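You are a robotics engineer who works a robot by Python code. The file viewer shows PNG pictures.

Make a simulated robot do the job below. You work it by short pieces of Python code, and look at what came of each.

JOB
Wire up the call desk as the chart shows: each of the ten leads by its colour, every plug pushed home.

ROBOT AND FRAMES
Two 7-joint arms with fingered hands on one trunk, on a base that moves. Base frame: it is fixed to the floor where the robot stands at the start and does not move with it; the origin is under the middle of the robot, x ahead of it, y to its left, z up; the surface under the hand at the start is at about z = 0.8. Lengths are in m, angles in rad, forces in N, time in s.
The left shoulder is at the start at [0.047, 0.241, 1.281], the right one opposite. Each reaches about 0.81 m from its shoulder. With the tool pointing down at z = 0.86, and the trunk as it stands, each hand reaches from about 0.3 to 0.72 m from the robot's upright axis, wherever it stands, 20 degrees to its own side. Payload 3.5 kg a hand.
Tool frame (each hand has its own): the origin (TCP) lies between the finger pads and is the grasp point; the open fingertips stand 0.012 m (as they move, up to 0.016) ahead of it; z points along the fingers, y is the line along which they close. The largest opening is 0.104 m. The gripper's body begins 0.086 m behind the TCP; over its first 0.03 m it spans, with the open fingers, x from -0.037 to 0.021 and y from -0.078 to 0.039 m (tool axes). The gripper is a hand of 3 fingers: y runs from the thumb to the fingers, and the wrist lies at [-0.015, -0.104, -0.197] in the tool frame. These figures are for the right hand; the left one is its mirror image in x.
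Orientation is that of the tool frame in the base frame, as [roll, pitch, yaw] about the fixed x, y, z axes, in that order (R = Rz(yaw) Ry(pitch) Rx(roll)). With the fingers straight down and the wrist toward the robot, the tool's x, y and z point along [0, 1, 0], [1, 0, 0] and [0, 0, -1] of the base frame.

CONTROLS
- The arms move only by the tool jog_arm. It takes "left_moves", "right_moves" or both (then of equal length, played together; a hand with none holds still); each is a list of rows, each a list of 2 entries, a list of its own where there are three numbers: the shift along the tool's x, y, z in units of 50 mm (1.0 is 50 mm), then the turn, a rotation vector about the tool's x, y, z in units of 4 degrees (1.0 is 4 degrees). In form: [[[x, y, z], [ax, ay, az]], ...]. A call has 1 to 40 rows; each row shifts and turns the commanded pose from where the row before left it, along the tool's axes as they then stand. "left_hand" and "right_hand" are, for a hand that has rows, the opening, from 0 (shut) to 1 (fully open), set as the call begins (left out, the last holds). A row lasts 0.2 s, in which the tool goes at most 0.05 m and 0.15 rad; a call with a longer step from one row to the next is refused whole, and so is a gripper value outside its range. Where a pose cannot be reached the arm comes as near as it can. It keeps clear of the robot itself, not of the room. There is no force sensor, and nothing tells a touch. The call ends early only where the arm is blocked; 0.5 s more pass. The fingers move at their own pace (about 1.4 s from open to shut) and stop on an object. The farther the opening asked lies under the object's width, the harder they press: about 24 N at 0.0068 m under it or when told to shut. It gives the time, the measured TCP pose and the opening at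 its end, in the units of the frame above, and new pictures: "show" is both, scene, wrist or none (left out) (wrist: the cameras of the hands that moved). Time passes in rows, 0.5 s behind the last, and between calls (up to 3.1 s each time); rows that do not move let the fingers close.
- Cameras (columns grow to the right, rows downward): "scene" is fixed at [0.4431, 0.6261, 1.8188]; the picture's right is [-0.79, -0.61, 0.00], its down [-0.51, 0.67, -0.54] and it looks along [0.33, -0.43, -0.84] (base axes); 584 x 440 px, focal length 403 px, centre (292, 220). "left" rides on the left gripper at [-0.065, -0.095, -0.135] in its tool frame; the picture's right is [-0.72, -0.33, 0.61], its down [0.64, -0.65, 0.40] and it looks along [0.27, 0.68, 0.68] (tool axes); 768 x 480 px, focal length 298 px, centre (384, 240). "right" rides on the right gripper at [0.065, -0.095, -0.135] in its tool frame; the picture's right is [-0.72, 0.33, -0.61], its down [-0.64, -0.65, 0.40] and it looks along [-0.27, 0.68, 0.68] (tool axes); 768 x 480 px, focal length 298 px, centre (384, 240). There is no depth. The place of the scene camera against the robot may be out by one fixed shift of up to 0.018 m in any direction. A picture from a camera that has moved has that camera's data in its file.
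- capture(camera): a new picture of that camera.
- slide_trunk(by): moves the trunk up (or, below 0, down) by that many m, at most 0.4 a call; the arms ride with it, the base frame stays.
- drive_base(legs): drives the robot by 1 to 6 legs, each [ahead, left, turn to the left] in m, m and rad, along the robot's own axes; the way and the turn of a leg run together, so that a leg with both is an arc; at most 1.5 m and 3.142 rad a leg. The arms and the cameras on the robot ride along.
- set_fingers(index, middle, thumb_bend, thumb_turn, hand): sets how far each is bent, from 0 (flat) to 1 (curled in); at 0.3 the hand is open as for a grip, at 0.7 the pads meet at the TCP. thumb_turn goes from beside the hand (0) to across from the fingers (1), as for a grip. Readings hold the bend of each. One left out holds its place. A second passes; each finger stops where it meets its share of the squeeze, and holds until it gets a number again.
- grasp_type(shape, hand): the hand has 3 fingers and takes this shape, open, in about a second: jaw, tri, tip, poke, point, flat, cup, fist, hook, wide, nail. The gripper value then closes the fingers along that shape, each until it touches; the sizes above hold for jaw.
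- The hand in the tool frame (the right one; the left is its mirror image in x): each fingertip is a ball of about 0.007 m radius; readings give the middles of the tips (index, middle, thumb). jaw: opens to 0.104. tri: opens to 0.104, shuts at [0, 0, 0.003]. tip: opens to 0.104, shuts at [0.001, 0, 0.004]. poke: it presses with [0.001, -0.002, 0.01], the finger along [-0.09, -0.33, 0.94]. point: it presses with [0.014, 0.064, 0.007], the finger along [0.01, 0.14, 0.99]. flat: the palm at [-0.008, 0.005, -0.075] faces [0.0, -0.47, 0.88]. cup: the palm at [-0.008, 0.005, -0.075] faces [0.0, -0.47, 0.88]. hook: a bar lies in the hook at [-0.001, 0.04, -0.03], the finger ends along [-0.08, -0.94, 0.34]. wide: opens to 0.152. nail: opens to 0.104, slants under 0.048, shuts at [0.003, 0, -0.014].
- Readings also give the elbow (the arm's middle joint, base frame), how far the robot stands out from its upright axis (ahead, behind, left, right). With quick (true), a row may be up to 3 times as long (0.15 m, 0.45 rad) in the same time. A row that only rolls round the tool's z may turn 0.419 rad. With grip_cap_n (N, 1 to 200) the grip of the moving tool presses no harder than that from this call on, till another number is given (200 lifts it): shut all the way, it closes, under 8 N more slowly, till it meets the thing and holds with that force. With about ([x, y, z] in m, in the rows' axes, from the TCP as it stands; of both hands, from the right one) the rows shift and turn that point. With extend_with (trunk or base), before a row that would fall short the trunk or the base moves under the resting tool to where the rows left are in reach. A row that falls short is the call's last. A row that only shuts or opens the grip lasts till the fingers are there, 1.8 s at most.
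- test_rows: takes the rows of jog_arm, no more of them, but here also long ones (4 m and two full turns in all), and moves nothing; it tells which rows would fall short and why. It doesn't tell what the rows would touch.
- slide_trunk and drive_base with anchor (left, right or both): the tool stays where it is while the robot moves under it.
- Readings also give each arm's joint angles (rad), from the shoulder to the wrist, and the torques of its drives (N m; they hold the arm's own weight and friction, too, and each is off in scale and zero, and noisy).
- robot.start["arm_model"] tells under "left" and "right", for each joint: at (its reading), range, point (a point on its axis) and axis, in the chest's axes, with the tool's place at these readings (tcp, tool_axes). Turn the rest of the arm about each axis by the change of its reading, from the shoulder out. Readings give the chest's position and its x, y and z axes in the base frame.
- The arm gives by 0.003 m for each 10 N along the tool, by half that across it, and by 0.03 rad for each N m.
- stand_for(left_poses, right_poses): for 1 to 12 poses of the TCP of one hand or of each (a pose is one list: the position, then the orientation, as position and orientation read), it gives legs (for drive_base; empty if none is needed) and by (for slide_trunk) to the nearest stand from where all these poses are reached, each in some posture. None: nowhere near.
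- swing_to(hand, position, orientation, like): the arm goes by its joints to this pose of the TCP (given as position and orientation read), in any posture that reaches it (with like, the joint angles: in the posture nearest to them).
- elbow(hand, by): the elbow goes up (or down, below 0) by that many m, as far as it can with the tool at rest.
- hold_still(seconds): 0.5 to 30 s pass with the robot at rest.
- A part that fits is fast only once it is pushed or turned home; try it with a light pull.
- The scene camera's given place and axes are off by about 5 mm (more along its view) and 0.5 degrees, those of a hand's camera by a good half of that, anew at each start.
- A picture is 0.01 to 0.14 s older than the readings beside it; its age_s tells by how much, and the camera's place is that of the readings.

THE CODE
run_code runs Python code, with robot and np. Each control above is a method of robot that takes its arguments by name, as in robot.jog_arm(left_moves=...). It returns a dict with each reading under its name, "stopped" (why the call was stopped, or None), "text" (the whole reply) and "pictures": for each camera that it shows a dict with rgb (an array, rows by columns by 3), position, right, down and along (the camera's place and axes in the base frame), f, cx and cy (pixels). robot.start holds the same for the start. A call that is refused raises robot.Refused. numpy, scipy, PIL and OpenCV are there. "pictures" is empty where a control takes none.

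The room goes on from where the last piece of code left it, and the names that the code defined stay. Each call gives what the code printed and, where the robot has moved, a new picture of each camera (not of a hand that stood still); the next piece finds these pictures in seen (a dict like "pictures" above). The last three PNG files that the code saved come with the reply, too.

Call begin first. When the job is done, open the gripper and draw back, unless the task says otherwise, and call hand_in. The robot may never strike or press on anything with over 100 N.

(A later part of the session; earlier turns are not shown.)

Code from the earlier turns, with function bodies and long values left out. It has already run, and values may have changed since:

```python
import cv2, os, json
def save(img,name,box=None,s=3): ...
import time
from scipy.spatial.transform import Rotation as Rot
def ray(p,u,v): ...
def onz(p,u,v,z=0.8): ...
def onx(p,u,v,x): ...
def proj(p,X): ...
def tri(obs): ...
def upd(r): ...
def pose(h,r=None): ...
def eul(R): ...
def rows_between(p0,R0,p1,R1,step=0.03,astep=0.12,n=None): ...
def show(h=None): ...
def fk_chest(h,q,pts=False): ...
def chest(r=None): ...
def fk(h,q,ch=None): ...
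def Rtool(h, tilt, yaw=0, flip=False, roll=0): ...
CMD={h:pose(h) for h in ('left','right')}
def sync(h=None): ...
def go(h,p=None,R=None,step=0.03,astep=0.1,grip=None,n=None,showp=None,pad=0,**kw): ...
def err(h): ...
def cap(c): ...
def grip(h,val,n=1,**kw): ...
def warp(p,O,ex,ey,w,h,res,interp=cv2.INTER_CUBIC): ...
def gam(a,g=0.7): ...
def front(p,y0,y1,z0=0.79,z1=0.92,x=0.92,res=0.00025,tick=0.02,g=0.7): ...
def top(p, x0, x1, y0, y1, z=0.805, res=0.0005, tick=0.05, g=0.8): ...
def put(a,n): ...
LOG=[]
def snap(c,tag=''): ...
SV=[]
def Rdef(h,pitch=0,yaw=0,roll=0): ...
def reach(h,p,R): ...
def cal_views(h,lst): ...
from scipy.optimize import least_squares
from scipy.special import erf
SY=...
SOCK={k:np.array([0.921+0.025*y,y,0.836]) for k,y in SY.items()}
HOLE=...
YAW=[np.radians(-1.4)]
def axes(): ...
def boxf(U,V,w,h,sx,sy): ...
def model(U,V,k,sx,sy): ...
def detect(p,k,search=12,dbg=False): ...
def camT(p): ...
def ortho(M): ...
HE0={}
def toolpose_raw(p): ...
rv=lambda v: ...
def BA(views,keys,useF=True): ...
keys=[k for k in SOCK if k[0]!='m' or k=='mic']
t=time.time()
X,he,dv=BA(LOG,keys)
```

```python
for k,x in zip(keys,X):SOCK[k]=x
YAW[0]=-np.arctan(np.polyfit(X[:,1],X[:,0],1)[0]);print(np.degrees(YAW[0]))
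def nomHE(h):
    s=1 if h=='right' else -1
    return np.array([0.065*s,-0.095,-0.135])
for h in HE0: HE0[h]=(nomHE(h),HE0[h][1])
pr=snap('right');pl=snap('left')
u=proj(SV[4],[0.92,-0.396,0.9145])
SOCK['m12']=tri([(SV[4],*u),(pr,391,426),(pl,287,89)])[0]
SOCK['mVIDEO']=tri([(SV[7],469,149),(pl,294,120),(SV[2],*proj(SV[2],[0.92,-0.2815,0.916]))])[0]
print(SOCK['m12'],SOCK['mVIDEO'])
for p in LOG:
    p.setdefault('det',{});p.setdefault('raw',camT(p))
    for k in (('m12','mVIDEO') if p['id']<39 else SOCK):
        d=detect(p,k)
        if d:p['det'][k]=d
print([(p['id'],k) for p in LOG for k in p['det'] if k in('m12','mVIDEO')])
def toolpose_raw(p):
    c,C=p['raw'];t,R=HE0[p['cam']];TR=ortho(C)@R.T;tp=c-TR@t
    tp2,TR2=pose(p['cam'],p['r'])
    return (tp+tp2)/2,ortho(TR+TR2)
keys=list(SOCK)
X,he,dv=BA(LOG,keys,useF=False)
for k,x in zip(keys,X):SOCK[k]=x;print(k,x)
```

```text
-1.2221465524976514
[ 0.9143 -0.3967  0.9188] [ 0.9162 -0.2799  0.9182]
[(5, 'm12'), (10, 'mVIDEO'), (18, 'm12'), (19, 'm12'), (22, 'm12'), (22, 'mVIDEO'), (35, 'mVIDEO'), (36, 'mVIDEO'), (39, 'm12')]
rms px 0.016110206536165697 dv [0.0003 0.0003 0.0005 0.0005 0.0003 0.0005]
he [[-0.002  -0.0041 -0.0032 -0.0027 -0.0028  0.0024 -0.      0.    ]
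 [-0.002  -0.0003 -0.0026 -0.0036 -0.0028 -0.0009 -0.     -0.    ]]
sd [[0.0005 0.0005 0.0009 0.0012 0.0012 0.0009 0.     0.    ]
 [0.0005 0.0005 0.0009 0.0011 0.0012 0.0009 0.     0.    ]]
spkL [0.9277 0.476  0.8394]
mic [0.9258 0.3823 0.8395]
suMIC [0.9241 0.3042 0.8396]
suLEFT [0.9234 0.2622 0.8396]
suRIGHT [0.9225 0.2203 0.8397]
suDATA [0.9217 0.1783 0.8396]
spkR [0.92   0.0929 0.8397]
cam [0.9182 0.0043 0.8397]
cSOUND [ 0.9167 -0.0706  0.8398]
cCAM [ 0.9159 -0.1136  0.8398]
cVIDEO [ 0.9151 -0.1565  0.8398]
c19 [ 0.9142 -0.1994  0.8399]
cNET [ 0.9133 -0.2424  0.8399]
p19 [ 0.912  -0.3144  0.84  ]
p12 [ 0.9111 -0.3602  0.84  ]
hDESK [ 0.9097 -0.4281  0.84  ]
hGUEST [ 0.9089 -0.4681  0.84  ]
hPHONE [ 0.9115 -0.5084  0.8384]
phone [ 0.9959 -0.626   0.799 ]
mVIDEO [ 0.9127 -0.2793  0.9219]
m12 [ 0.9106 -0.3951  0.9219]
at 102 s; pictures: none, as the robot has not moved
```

```python
n0=len(LOG)
go('left',[0.72,0.35,0.95],Rtool('left',35,yaw=10))
cal_views('right',[([0.78,-0.40,0.93],Rtool('right',70,yaw=-40)),
 ([0.72,-0.50,0.95],Rtool('right',55,yaw=-60)),
 ([0.76,-0.53,0.92],Rtool('right',30,yaw=-45)),
 ([0.76,-0.40,0.90],Rtool('right',0,yaw=-40)),
 ([0.76,-0.30,0.90],Rdef('right',-10,yaw=20)),
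 ([0.78,-0.30,0.93],Rdef('right',50,yaw=20)),
 ([0.80,-0.15,0.93],Rtool('right',70,yaw=0)),
 ([0.72,-0.35,0.95],Rtool('right',35,yaw=-10)),
 ])
cal_views('left',[([0.78,0.35,0.93],Rtool('left',70,yaw=40)),
 ([0.72,0.35,0.95],Rtool('left',55,yaw=60)),
 ([0.76,0.30,0.90],Rtool('left',0,yaw=40)),
 ([0.76,0.30,0.90],Rdef('left',-10,yaw=-20)),
 ([0.78,0.30,0.93],Rdef('left',50,yaw=-20)),
 ([0.80,0.15,0.93],Rtool('left',70,yaw=0)),
 ([0.72,0.3,0.95],Rtool('left',35,yaw=10)),
 ])
for k in SOCK:
    SOCK[k][0]=0.9182+0.0205*SOCK[k][1]
    if k not in('m12','mVIDEO'):SOCK[k][2]=0.8397
SOCK['phone'][1]=-0.623
for p in LOG[n0:]:
    p['raw']=camT(p);p['det']={}
    for k in SOCK:
        d=detect(p,k)
        if d:p['det'][k]=d
    print(p['id'],list(p['det']))
```

```text
right cmd [ 0.78 -0.4   0.93] err mm [-0.7 -4.  -0.3] fk [ 0.7 -1.4  1.1] ang [-0.1   0.36 -0.24] w 0.0054
right cmd [ 0.72 -0.5   0.95] err mm [-0.2 -3.8 -0.6] fk [ 0.3 -3.7  0.8] ang [-0.1   0.27 -0.2 ] w 0.0054
right cmd [ 0.76 -0.53  0.92] err mm [-0.2 -3.4  0.6] fk [-0.1 -3.6  1.3] ang [ 0.16  0.05 -0.31] w 0.0054
right cmd [ 0.76 -0.4   0.9 ] err mm [ 1.  -1.6 -0.4] fk [ 1.2 -2.5  0.9] ang [-0.01  0.31 -0.26] w 0.0054
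right cmd [ 0.76 -0.3   0.9 ] err mm [ 0.9 -2.8 -0.5] fk [ 0.8 -3.7 -1.4] ang [-0.23  0.47 -0.28] w 0.0054
right cmd [ 0.78 -0.3   0.93] err mm [ 0.  -3.5 -1. ] fk [ 1.4 -5.  -1.4] ang [ 0.    0.49 -0.05] w 0.0054
right cmd [ 0.8  -0.15  0.93] err mm [ 2.7 -2.9  0.9] fk [ 2.6 -3.9  0.6] ang [-0.23 -0.07 -0.42] w 0.0054
right cmd [ 0.72 -0.35  0.95] err mm [-0.2 -4.3  1.8] fk [-0.2 -3.7  1.7] ang [-0.05  0.41 -0.32] w 0.0054
left cmd [0.78 0.35 0.93] err mm [ 1.5 -0.5 -0.9] fk [1.8 0.6 0.4] ang [-0.01  0.34  0.05] w 0.0055
left cmd [0.72 0.35 0.95] err mm [-0.1  0.3  1. ] fk [-0.2  0.7  1.7] ang [ 0.05  0.19 -0.26] w 0.0055
left cmd [0.76 0.3  0.9 ] err mm [ 1.1  1.9 -0.2] fk [0.9 1.2 1.3] ang [ 0.14 -0.03 -0.06] w 0.0055
left cmd [0.76 0.3  0.9 ] err mm [1.7 1.1 0.7] fk [-0.2  0.2  1.3] ang [ 0.07  0.35 -0.21] w 0.0055
left cmd [0.78 0.3  0.93] err mm [-0.4  0.3 -0.1] fk [-0.7  0.4  0.8] ang [-0.06  0.33 -0.44] w 0.0055
left cmd [0.8  0.15 0.93] err mm [-0.6 -0.8 -0.3] fk [-1.1 -0.4  0.3] ang [ 0.13 -0.07 -0.33] w 0.0055
left cmd [0.72 0.3  0.95] err mm [-0.3 -1.5 -0.9] fk [-0.6 -0.5  0.2] ang [-0.06  0.16 -0.34] w 0.0055
41 ['cVIDEO', 'c19', 'cNET', 'p19', 'p12', 'hDESK', 'hGUEST', 'hPHONE', 'phone', 'mVIDEO']
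42 ['p19', 'p12', 'hDESK', 'hGUEST', 'hPHONE', 'phone', 'm12']
43 ['p19', 'p12', 'hDESK', 'hGUEST', 'mVIDEO', 'm12']
44 ['c19', 'cNET', 'hGUEST', 'hPHONE']
45 ['cCAM', 'cVIDEO', 'c19', 'cNET']
46 ['cSOUND', 'cCAM', 'cVIDEO', 'c19', 'cNET', 'p19', 'p12', 'hDESK', 'mVIDEO']
47 ['cam', 'cSOUND', 'cCAM', 'cVIDEO', 'c19', 'cNET']
48 ['p12', 'hDESK', 'm12']
49 ['spkL', 'mic', 'suMIC', 'suLEFT', 'suRIGHT', 'suDATA', 'spkR']
50 ['mic', 'suMIC', 'suLEFT', 'suRIGHT', 'suDATA']
51 ['mic', 'spkR']
52 ['suLEFT', 'suRIGHT', 'suDATA', 'spkR']
53 ['mic', 'suMIC', 'suLEFT', 'suRIGHT', 'suDATA', 'spkR']
54 ['suRIGHT', 'suDATA', 'spkR', 'cam', 'cSOUND']
55 ['mic', 'suMIC']
at 138 s; pictures: scene, left
```

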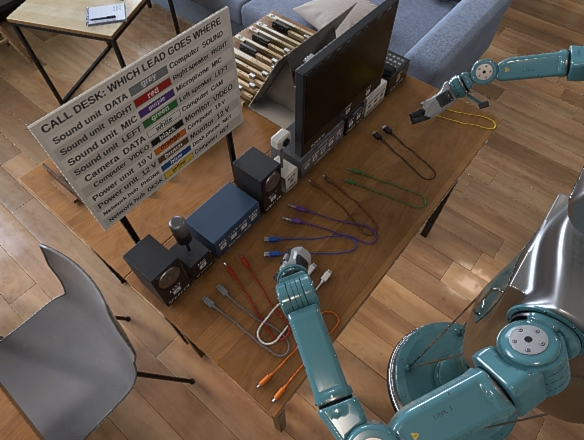

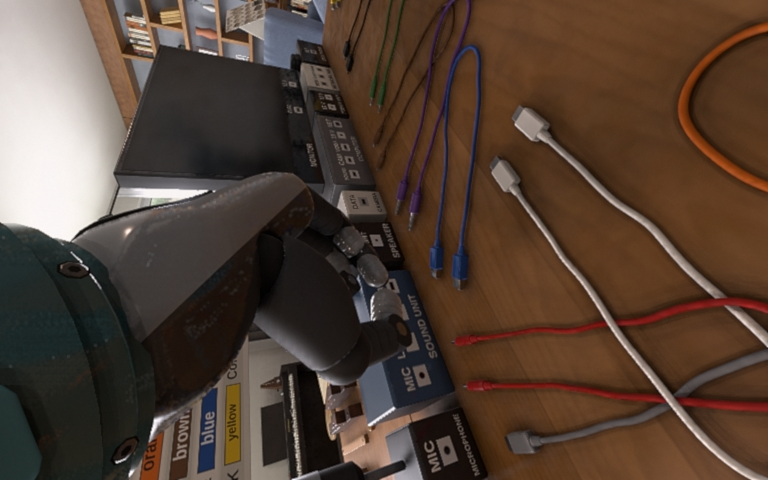

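```python
def toolpose_raw(p):
    c,C=p['raw'];t,R=HE0[p['cam']];TR=ortho(C)@R.T;return c-TR@t,TR
def BA2(views):
    keys=list(SOCK);nk=len(keys);nv=len(views);hi=np.array([k in('m12','mVIDEO') for k in keys])
    def unpack(x):
        y=x[:nk];x0,kk,z0,z1=x[nk:nk+4]
        X=np.stack([x0+kk*y,y,np.where(hi,z1,z0)],1)
        return X,x[nk+4:nk+16].reshape(2,6),x[nk+16:].reshape(-1,6)
    TP=[toolpose_raw(p) for p in views]
    OB=[([keys.index(k) for k,d in p['det'].items() if d[1]<0.24],np.array([d[0] for k,d in p['det'].items() if d[1]<0.24])) for p in views]
    def f(x,split=False):
        X,he,dv=unpack(x);res=[];RD=rv(dv[:,3:]);RH=rv(he[:,3:])
        for p,(tp,tR),d,Rd,(ii,uv) in zip(views,TP,dv,RD,OB):
            if not ii:continue
            j=0 if p['cam']=='left' else 1;t,R=HE0[p['cam']]
            TR=Rd@tR;c=tp+d[:3]+TR@(t+he[j,:3]);C=TR@RH[j]@R
            q=(X[ii]-c)@C
            res.append((q[:,:2]/q[:,2:]*p['f']+[384,240]-uv).ravel())
        res=np.concatenate(res)
        if split:return res
        return np.concatenate([res/0.04,(dv[:,:3]/0.0008).ravel(),(dv[:,3:]/0.0013).ravel(),(he[:,:3]/0.004).ravel(),(he[:,3:6]/0.006).ravel()])
    x=np.concatenate([[SOCK[k][1] for k in keys],[0.918,0.0205,0.839,0.921],np.zeros(12+6*nv)])
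    for it in range(5):
        r=f(x);J=np.stack([(f(x+1e-6*e)-r)/1e-6 for e in np.eye(len(x))],1)
        w=1/np.sqrt(1+(r/3)**2) if it>1 else np.ones(len(r))
        dx=np.linalg.lstsq(J*w[:,None],-r*w,rcond=None)[0];x=x+dx
    X,he,dv=unpack(x);sd=np.sqrt(np.diag(np.linalg.inv(J.T@J)))
    print('step',abs(dx).max(),'rms px',f(x,True).std(),'dv',dv.std(0));print('he',he);print('sd',sd[nk:nk+16]);print(x[nk:nk+4])
    return dict(zip(keys,X)),he,dv,x[nk+1]
S2,he,dv,kk=BA2(LOG)
SOCK.update(S2);YAW[0]=-np.arctan(kk)
HE={h:(HE0[h][0]+he[j,:3],rv(he[j,3:])@HE0[h][1]) for j,h in enumerate(('left','right'))}
print({k:list(np.round(v,4)) for k,v in SOCK.items()}.__repr__().replace('np.float64',''))
```

```text
step 2.6575930175320238e-05 rms px 0.027403874311521432 dv [0.0006 0.0006 0.0007 0.0007 0.0004 0.0008]
he [[-0.0025 -0.004  -0.0039 -0.0026 -0.002   0.0021]
 [-0.0019 -0.0008 -0.003  -0.0045 -0.0027 -0.001 ]]
sd [0.0003 0.0005 0.0003 0.0003 0.0003 0.0003 0.0004 0.0005 0.0005 0.0005 0.0003 0.0003 0.0004 0.0005 0.0005 0.0005]
[0.9179 0.0193 0.8402 0.9222]
{'spkL': [(0.9271), (0.4754), (0.8402)], 'mic': [(0.9253), (0.3817), (0.8402)], 'suMIC': [(0.9238), (0.3037), (0.8402)], 'suLEFT': [(0.9229), (0.2617), (0.8402)], 'suRIGHT': [(0.9221), (0.2198), (0.8402)], 'suDATA': [(0.9213), (0.1778), (0.8402)], 'spkR': [(0.9197), (0.0924), (0.8402)], 'cam': [(0.918), (0.0038), (0.8402)], 'cSOUND': [(0.9165), (-0.0712), (0.8402)], 'cCAM': [(0.9157), (-0.1142), (0.8402)], 'cVIDEO': [(0.9149), (-0.1572), (0.8402)], 'c19': [(0.914), (-0.2001), (0.8402)], 'cNET': [(0.9132), (-0.2431), (0.8402)], 'p19': [(0.9118), (-0.3152), (0.8402)], 'p12': [(0.9109), (-0.361), (0.8402)], 'hDESK': [(0.9096), (-0.429), (0.8402)], 'hGUEST': [(0.9089), (-0.469), (0.8402)], 'hPHONE': [(0.9081), (-0.509), (0.8402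)], 'phone': [(0.9058), (-0.6248), (0.8402)], 'mVIDEO': [(0.9125), (-0.2801), (0.9222)], 'm12': [(0.9103), (-0.396), (0.9222)]}
at 138 s; pictures: none, as the robot has not moved
```

```python
def setcam(p,tp,tR):
    t,R=HE[p['cam']];C=tR@R
    p['position']=tp+tR@t;p['right'],p['down'],p['along']=C.T;p['tool']=(tp,tR)
def loc(p,redo=True,skip=(),qmax=0.22):
    p.setdefault('raw',camT(p));tp,tR=toolpose_raw(p);setcam(p,tp,tR)
    if redo or 'det' not in p:
        p['det']={}
        for k in SOCK:
            if k in skip:continue
            d=detect(p,k,search=5)
            if d:p['det'][k]=d
    ks=[k for k,d in p['det'].items() if d[1]<qmax]
    p['nk']=len(ks);p['rms']=0;p['dv']=np.zeros(6)
    if not ks:return p
    X=np.array([SOCK[k] for k in ks]);uv=np.array([p['det'][k][0] for k in ks])
    def f(d):
        setcam(p,tp+d[:3]*1e-3,rv(d[3:]*1e-3)@tR)
        return np.concatenate([(proj(p,X)-uv).ravel()/0.05,d[:3]/0.8,d[3:]/1.3])
    s=least_squares(f,np.zeros(6),loss='soft_l1',f_scale=2.5);r=f(s.x);p['rms']=r[:-6].std()*0.05;p['dv']=s.x
    return p
for p in LOG: loc(p,redo=False)
def look(c,tag='',**kw): return loc(snap(c,tag),**kw)
# table height by photo-consistency
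def patch(p,x,y,z,n=120,res=0.0005):
    a=warp(p,[x+n*res/2,y+n*res/2,z],[0,-1,0],[-1,0,0],n,n,res).astype(np.float32).mean(2)
    return cv2.GaussianBlur(a,(0,0),1.5)-cv2.GaussianBlur(a,(0,0),8)
put(front(LOG[4],-0.20,-0.40,z0=0.785,z1=0.87,x=0.912,res=0.0002,tick=0.01),'a.png')
put(np.hstack([top(LOG[29],0.92,0.76,0.27,0.03,res=0.00025,tick=0.02)]),'b.png')
put(np.hstack([top(LOG[17],0.92,0.76,-0.05,-0.36,res=0.00025,tick=0.02)]),'c.png')
```

```text
at 138 s; pictures: a.png, b.png, c.png
```

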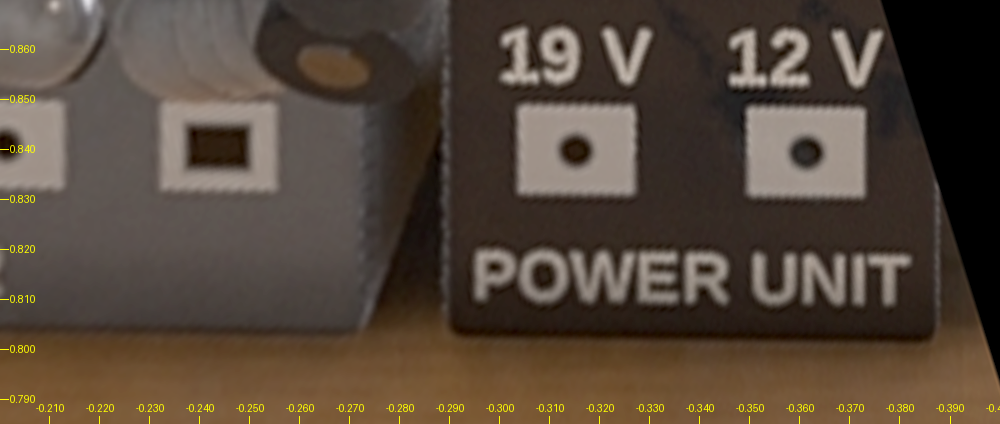

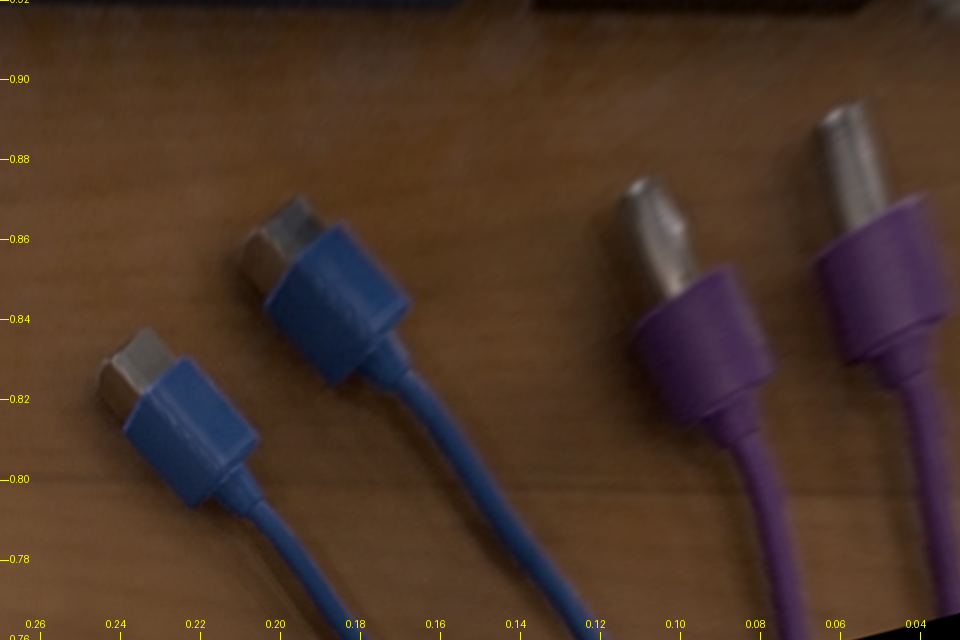

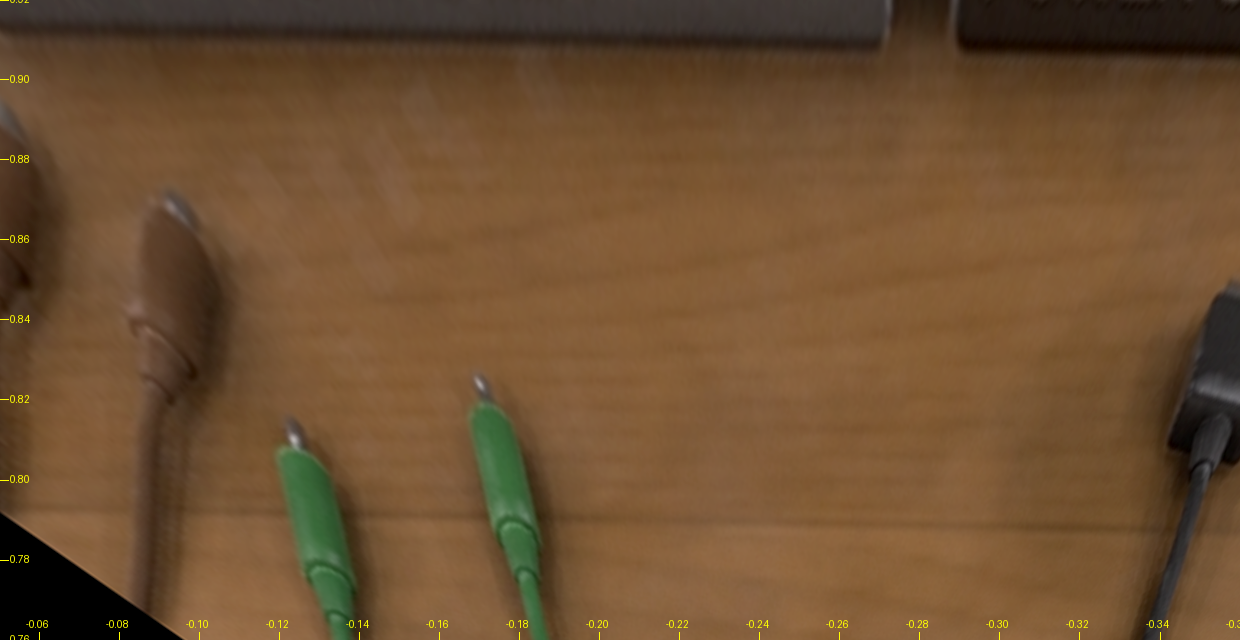

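```python
ZT=0.802
def zoom(p,X,up=(0,0,1),size=0.06,n=500,g=0.7,interp=cv2.INTER_CUBIC):
    # virtual camera aimed at X; returns picture and its camera dict
    X=np.array(X,float);a=X-p['position'];d=np.linalg.norm(a);a/=d
    r=np.cross(a,up);r/=np.linalg.norm(r);dn=np.cross(a,r);res=size/n
    im=warp(p,X-r*res*(n/2-.5)-dn*res*(n/2-.5),r,dn,n,n,res,interp)
    return dict(rgb=gam(im,g),position=p['position'],right=r,down=dn,along=a,f=d/res,cx=n/2,cy=n/2,cam=p['cam'])
go('right',[0.72,-0.10,0.88],Rdef('right',10,0))
go('left',[0.80,0.0,0.95],Rtool('left',55,yaw=-25))
ims=[]
for shape,gv in (('tip',0.14),('nail',0.14),('tip',0.26),('nail',0.26)):
    upd(robot.grasp_type(shape=shape,hand='right'));r=grip('right',gv,n=3)
    p=look('left');tp,tR=pose('right');z=zoom(p,tp-tR[:,2]*0.03,size=0.13,n=520,up=-tR[:,2])
    im=z['rgb'].copy()
    for t in r['right_fingertips']:
        u=proj(z,tp+tR@t);cv2.circle(im,tuple(int(v) for v in u),28,(255,255,0),1)
    ims.append(im)
put(np.vstack([np.hstack(ims[:2]),np.hstack(ims[2:])]),'a.png')
```

```text
OFF right [ 0.0016 -0.0841  0.0211] [-10.9707  -4.4998  23.4687]
clock: 141.3
left_position: [0.7202, 0.298, 0.9489]
left_orientation: [-3.14, -0.608, 0.168]
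left_gripper_width: 0.0055
left_shape: nail
left_bend: [0.75, 0.93, 0.5, 1.0]
left_fingertips: [[-0.0031, 0.0094, -0.0139], [0.0088, -0.0037, -0.0471], [-0.0028, -0.0111, -0.0155]]
left_joint angles: [1.138, 1.164, -0.901, 1.819, 1.555, -0.883, -1.1]
left_joint torques: [7.38, 3.5, 6.17, 0.88, 0.21, 0.8, 0
at 157 s; pictures: scene, right, left, a.png
```

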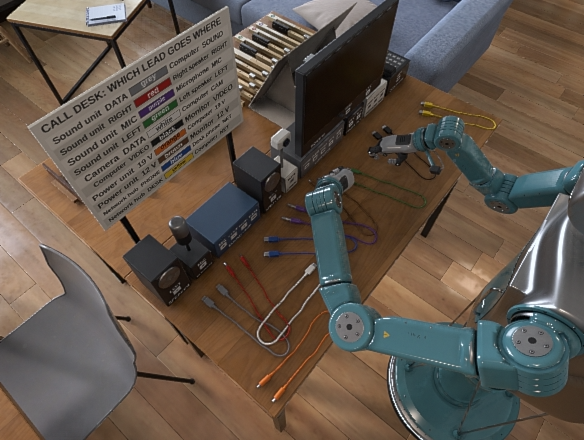

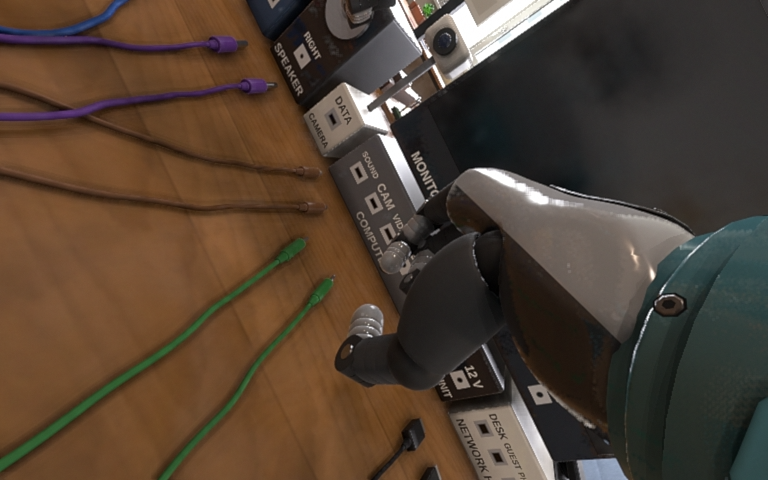

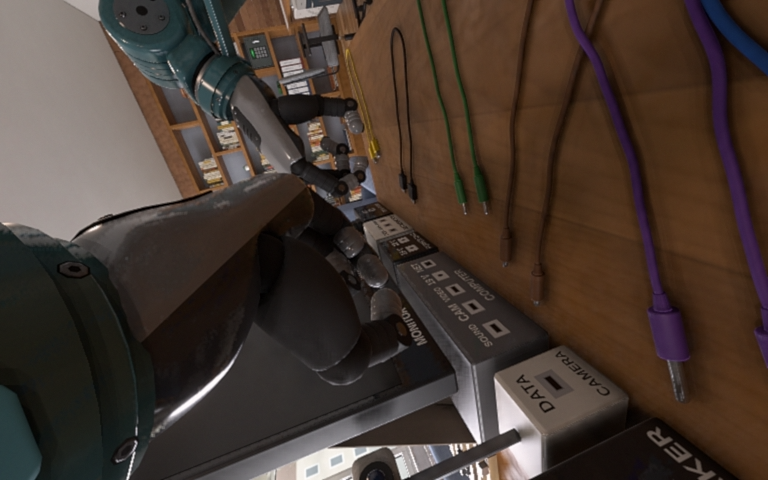

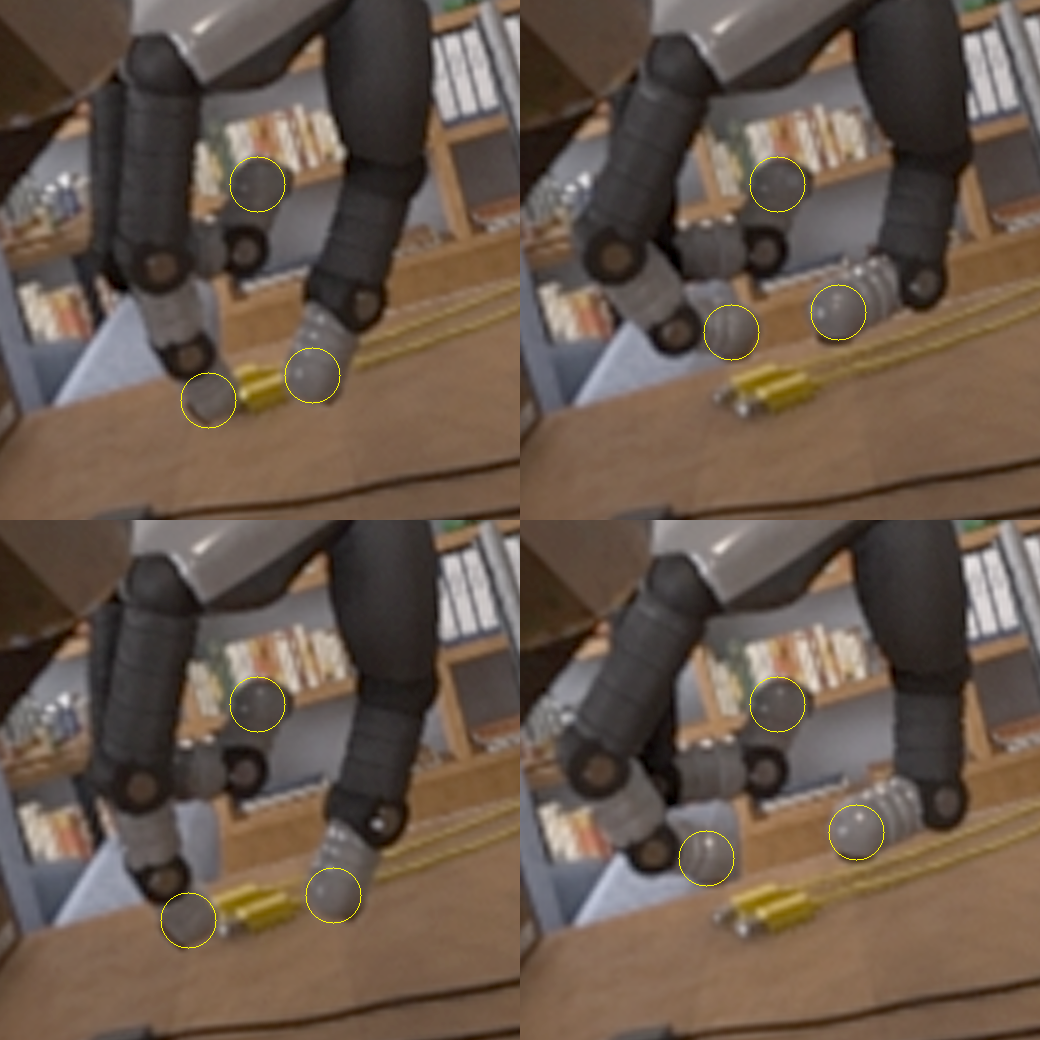

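```python
_go=go
def go(h,p=None,R=None,check=True,**kw):
    p=CMD[h][0] if p is None else np.array(p,float);R=CMD[h][1] if R is None else R
    if check and (np.linalg.norm(p-CMD[h][0])>0.02 or Rot.from_matrix(R@CMD[h][1].T).magnitude()>0.1):
        ok,t=reach(h,p,R)
        if not ok: raise RuntimeError('no reach: '+t[:600])
    return _go(h,p,R,**kw)
def drive(dx,dy,da=0,anchor=None):
    kw={'anchor':anchor} if anchor else {}
    r=upd(robot.drive_base(legs=[[dx,dy,da]],**kw));sync();print('base',r['robot x, y, heading']);return r
go('left',[0.70,0.2,0.95],Rtool('left',35,yaw=10))
go('right',[0.70,-0.2,0.95],Rtool('right',35,yaw=-10))
for h in('left','right'):
    upd(robot.grasp_type(shape='tip',hand=h));grip(h,0.25)
drive(0.07,-0.38);show()
S=cap('scene')
put(top(S,1.0,0.45,0.62,-0.70,z=ZT+0.003,res=0.001),'a.png')
```

```text
base [0.215, -0.3846, -0.001]
left p [0.7674, -0.1844, 0.9492] o [-3.137, -0.606, 0.169] w 0.0274 q [1.168, 0.993, -0.948, 2.021, 1.204, -0.967, -0.675] elb [0.4622, 0.0989, 1.0615]
right p [0.7684, -0.583, 0.95] o [-3.138, 0.613, 2.97] w 0.0266 q [0.747, 0.548, -0.258, 2.021, -2.168, 1.47, 2.182] elb [0.4607, -0.7733, 0.944]
base [0.215, -0.3846, -0.001] chest [0.2764, -0.3826, 1.1506] t 170.7
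at 171 s; pictures: scene, right, left, a.png
```

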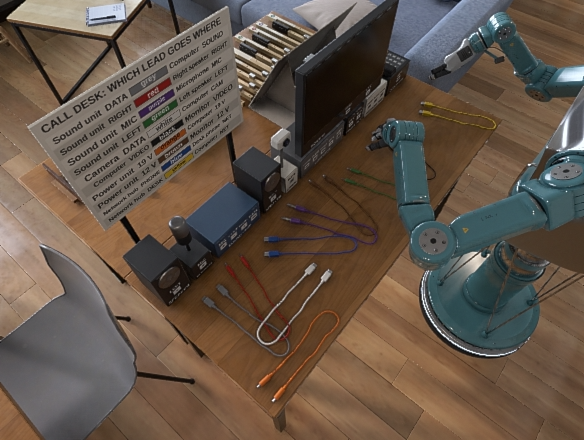

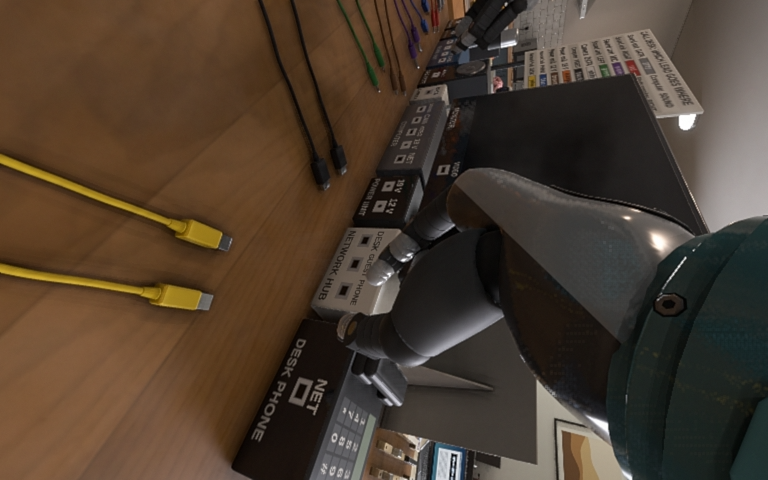

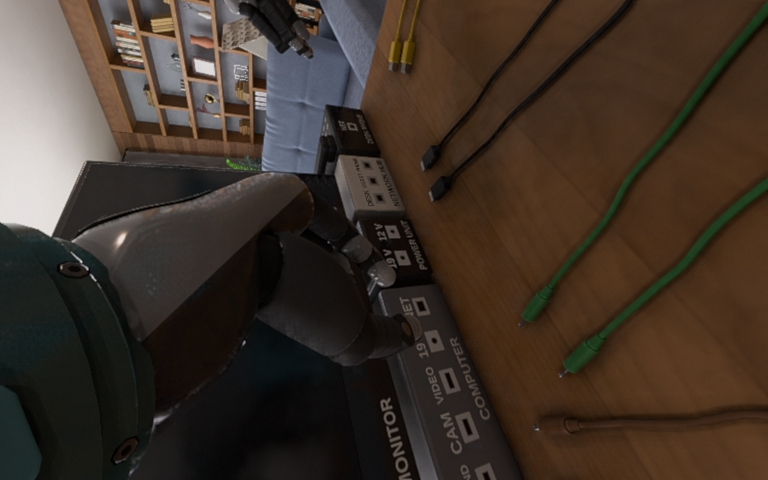

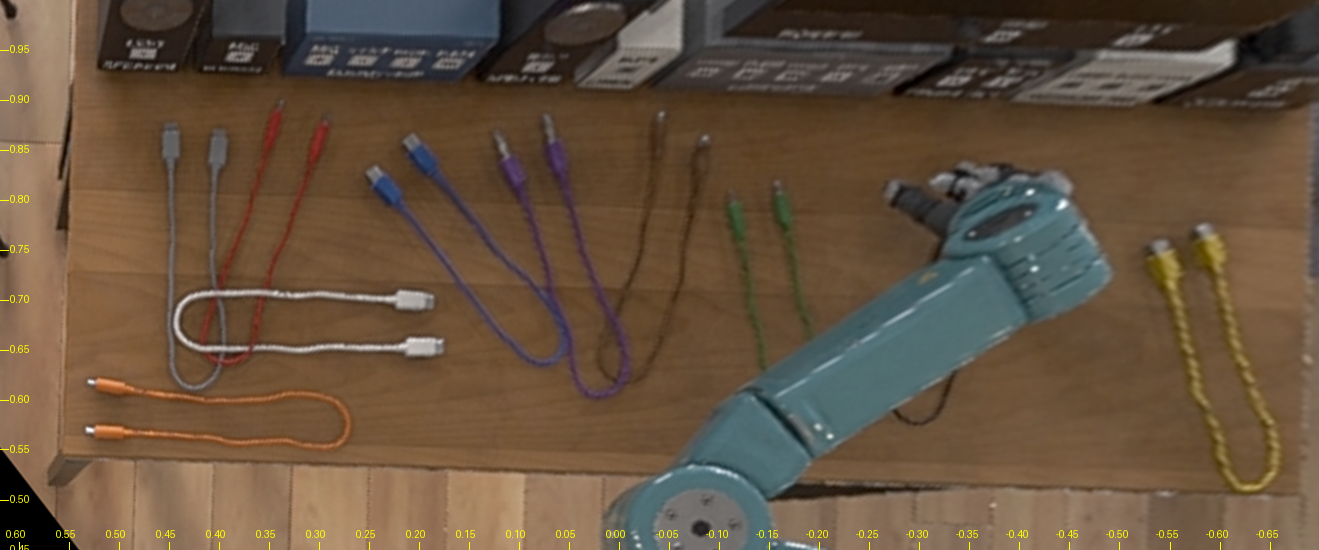

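```python
go('right',[0.68,-0.62,1.10],Rtool('right',45,yaw=-10))
QL=[1.168,0.993,-0.948,2.021,1.204,-0.967,-0.675]
try:
    r=upd(robot.swing_to(hand='right',position=[0.70,-0.62,1.10],orientation=list(eul(Rtool('right',45,yaw=0))),like=QL));sync('right');show('right')
except robot.Refused as e: print(e)
```

```text
right p [0.7005, -0.6211, 1.1009] o [-3.141, 0.787, 3.138] w 0.0272 q [1.304, 1.281, -0.681, 2.224, 1.653, -1.045, -0.909] elb [0.3987, -0.9069, 1.1251]
base [0.215, -0.385, -0.001] chest [0.2771, -0.3821, 1.1531] t 177.0
at 177 s; pictures: scene, right
```

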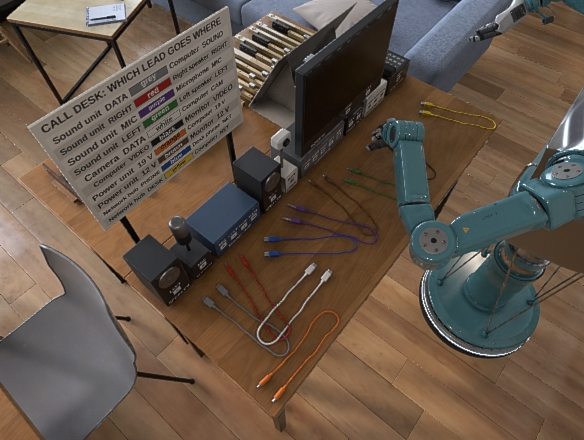

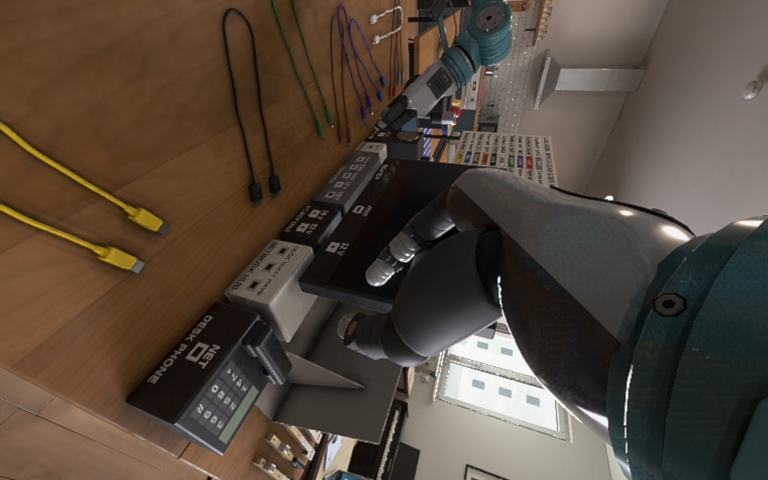

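```python
go('right',[0.80,-0.52,0.90],Rtool('right',25,yaw=0));err('right')
go('right',[0.815,-0.485,0.85],Rtool('right',15,yaw=0));err('right');show('right')
pa=look('right');print(pa['nk'],pa['rms'],pa['dv'])
go('right',[0.80,-0.58,0.85],Rtool('right',35,yaw=5));err('right');show('right')
pb=look('right');print(pb['nk'],pb['rms'],pb['dv'])
put(np.hstack([top(pa,0.80,0.70,-0.51,-0.62,z=ZT+0.012,res=0.000175,tick=0.01),top(pb,0.80,0.70,-0.51,-0.62,z=ZT+0.012,res=0.000175,tick=0.01)]),'a.png')
```

```text
right cmd [ 0.8  -0.52  0.9 ] err mm [-1.  -0.8 -1.4] fk [-0.8  0.1 -1.6] ang [-0.13 -0.04  0.26] w 0.0272
right cmd [ 0.815 -0.485  0.85 ] err mm [-1.3  1.5 -0.6] fk [-0.5  2.1 -1.1] ang [-0.14 -0.13  0.34] w 0.0272
right p [0.8137, -0.4835, 0.8494] o [-3.139, 0.264, -3.135] w 0.0272 q [1.239, 0.489, -1.059, 1.316, 1.463, -1.107, -1.054] elb [0.5446, -0.7409, 1.0251]
base [0.215, -0.385, -0.001] chest [0.2773, -0.3821, 1.1516] t 180.5
1 0.0013911115912605965 [ 0.0703  0.6458  0.464  -0.0154 -0.1139  0.1573]
right cmd [ 0.8  -0.58  0.85] err mm [-0.7  0.1 -1.3] fk [ 0.3 -0.3 -1.9] ang [0.01 0.17 0.44] w 0.0272
right p [0.7993, -0.5799, 0.8487] o [3.141, 0.608, -3.047] w 0.0272 q [1.0, 0.846, -0.925, 1.635, 1.506, -0.86, -1.398] elb [0.4679, -0.8351, 1.0155]
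base [0.2151, -0.3849, -0.001] chest [0.2775, -0.3819, 1.1515] t 181.9
0 0 [0. 0. 0. 0. 0. 0.]
at 182 s; pictures: scene, right, a.png
```

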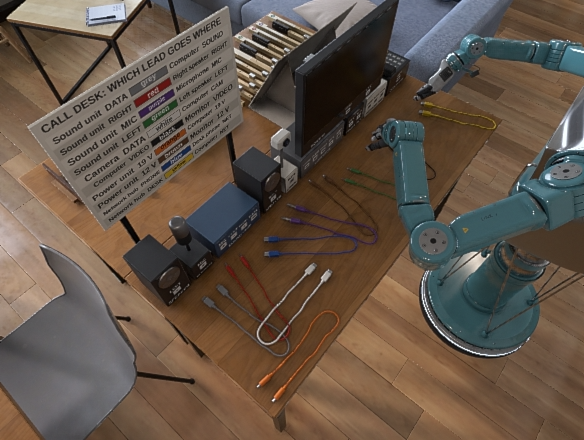

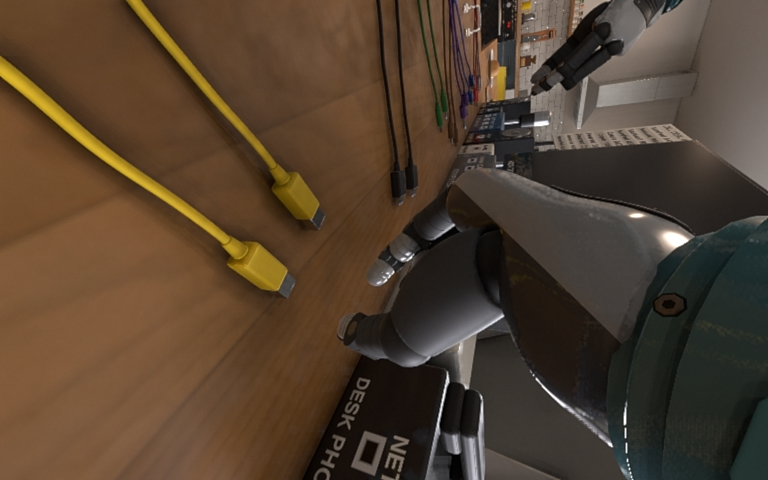

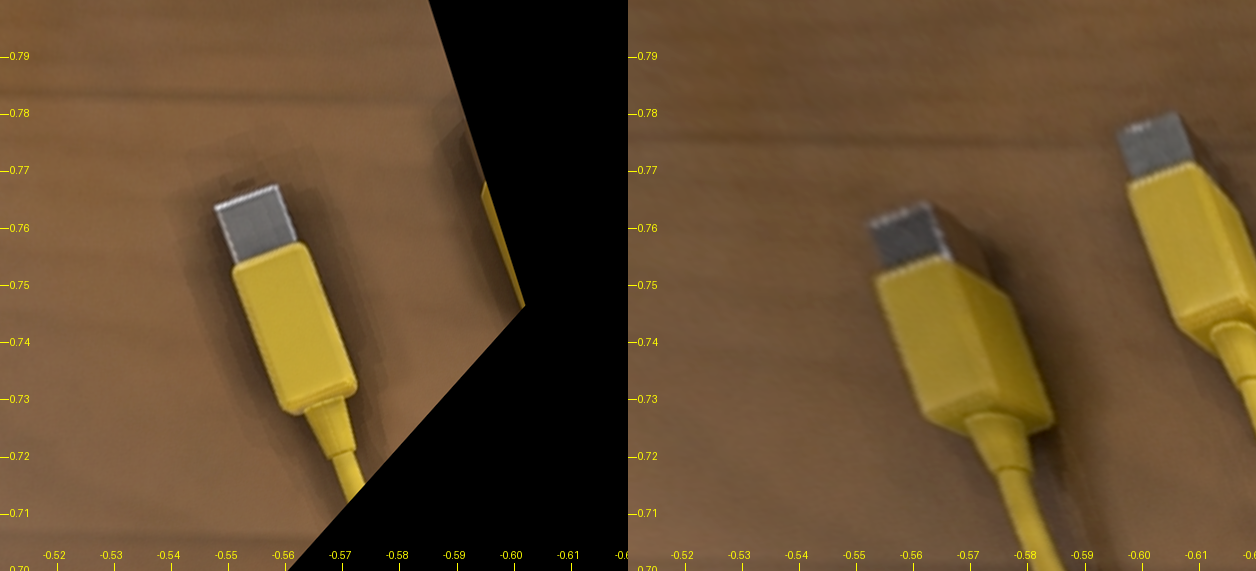

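```python
ZT=0.801
PIN=np.array([0,-0.0005,0.0037])
OFF={'left':np.zeros(3),'right':np.zeros(3)}
def rz(d): return Rot.from_euler('z',d,degrees=True).as_matrix()
def tcp_for(pin,R): return np.array(pin)-R@PIN
Rg=Rtool('right',35,yaw=20)
pin=np.array([0.7405,-0.5625,ZT+0.0072])
go('right',tcp_for(pin+[0,0,0.04],Rg),Rg,grip=0.28);err('right')
go('right',tcp_for(pin+[0,0,0.016],Rg),Rg,step=0.01);err('right');show('right')
go('left',[0.80,-0.40,0.92],Rtool('left',45,yaw=-10));err('left')
pr=look('right');pl=look('left');print(pr['nk'],pl['nk'],pr['dv'],pl['dv'])
put(np.hstack([zoom(pr,pin+[0,0,0.005],size=0.08,n=600)['rgb'],zoom(pl,pin+[0,0,0.005],size=0.08,n=600)['rgb']]),'a.png')
```

```text
right cmd [ 0.7383 -0.5628  0.8512] err mm [-0.7 -0.1 -1.2] fk [-1.2  0.8 -1.7] ang [0.27 0.03 0.21] w 0.0303
right cmd [ 0.7383 -0.5628  0.8272] err mm [-0.2  2.6 -0.6] fk [-1.1  2.1 -0.9] ang [0.27 0.03 0.21] w 0.0303
right p [0.7381, -0.5602, 0.8266] o [3.136, 0.612, -2.792] w 0.0303 q [0.909, 0.911, -0.937, 1.742, 1.677, -0.899, -1.672] elb [0.4452, -0.8487, 1.0091]
base [0.215, -0.385, -0.001] chest [0.2774, -0.382, 1.1516] t 184.0
left cmd [ 0.8  -0.4   0.92] err mm [ 0.6 -0.4  0.5] fk [ 0.1 -0.3  1.5] ang [ 0.06  0.19 -0.  ] w 0.0274
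3 5 [ 0.4515  0.3158 -0.055  -0.2352  0.0448 -0.3585] [ 0.1017 -0.0314  0.1877 -1.2382  0.2524  0.0153]
at 186 s; pictures: scene, right, left, a.png
```

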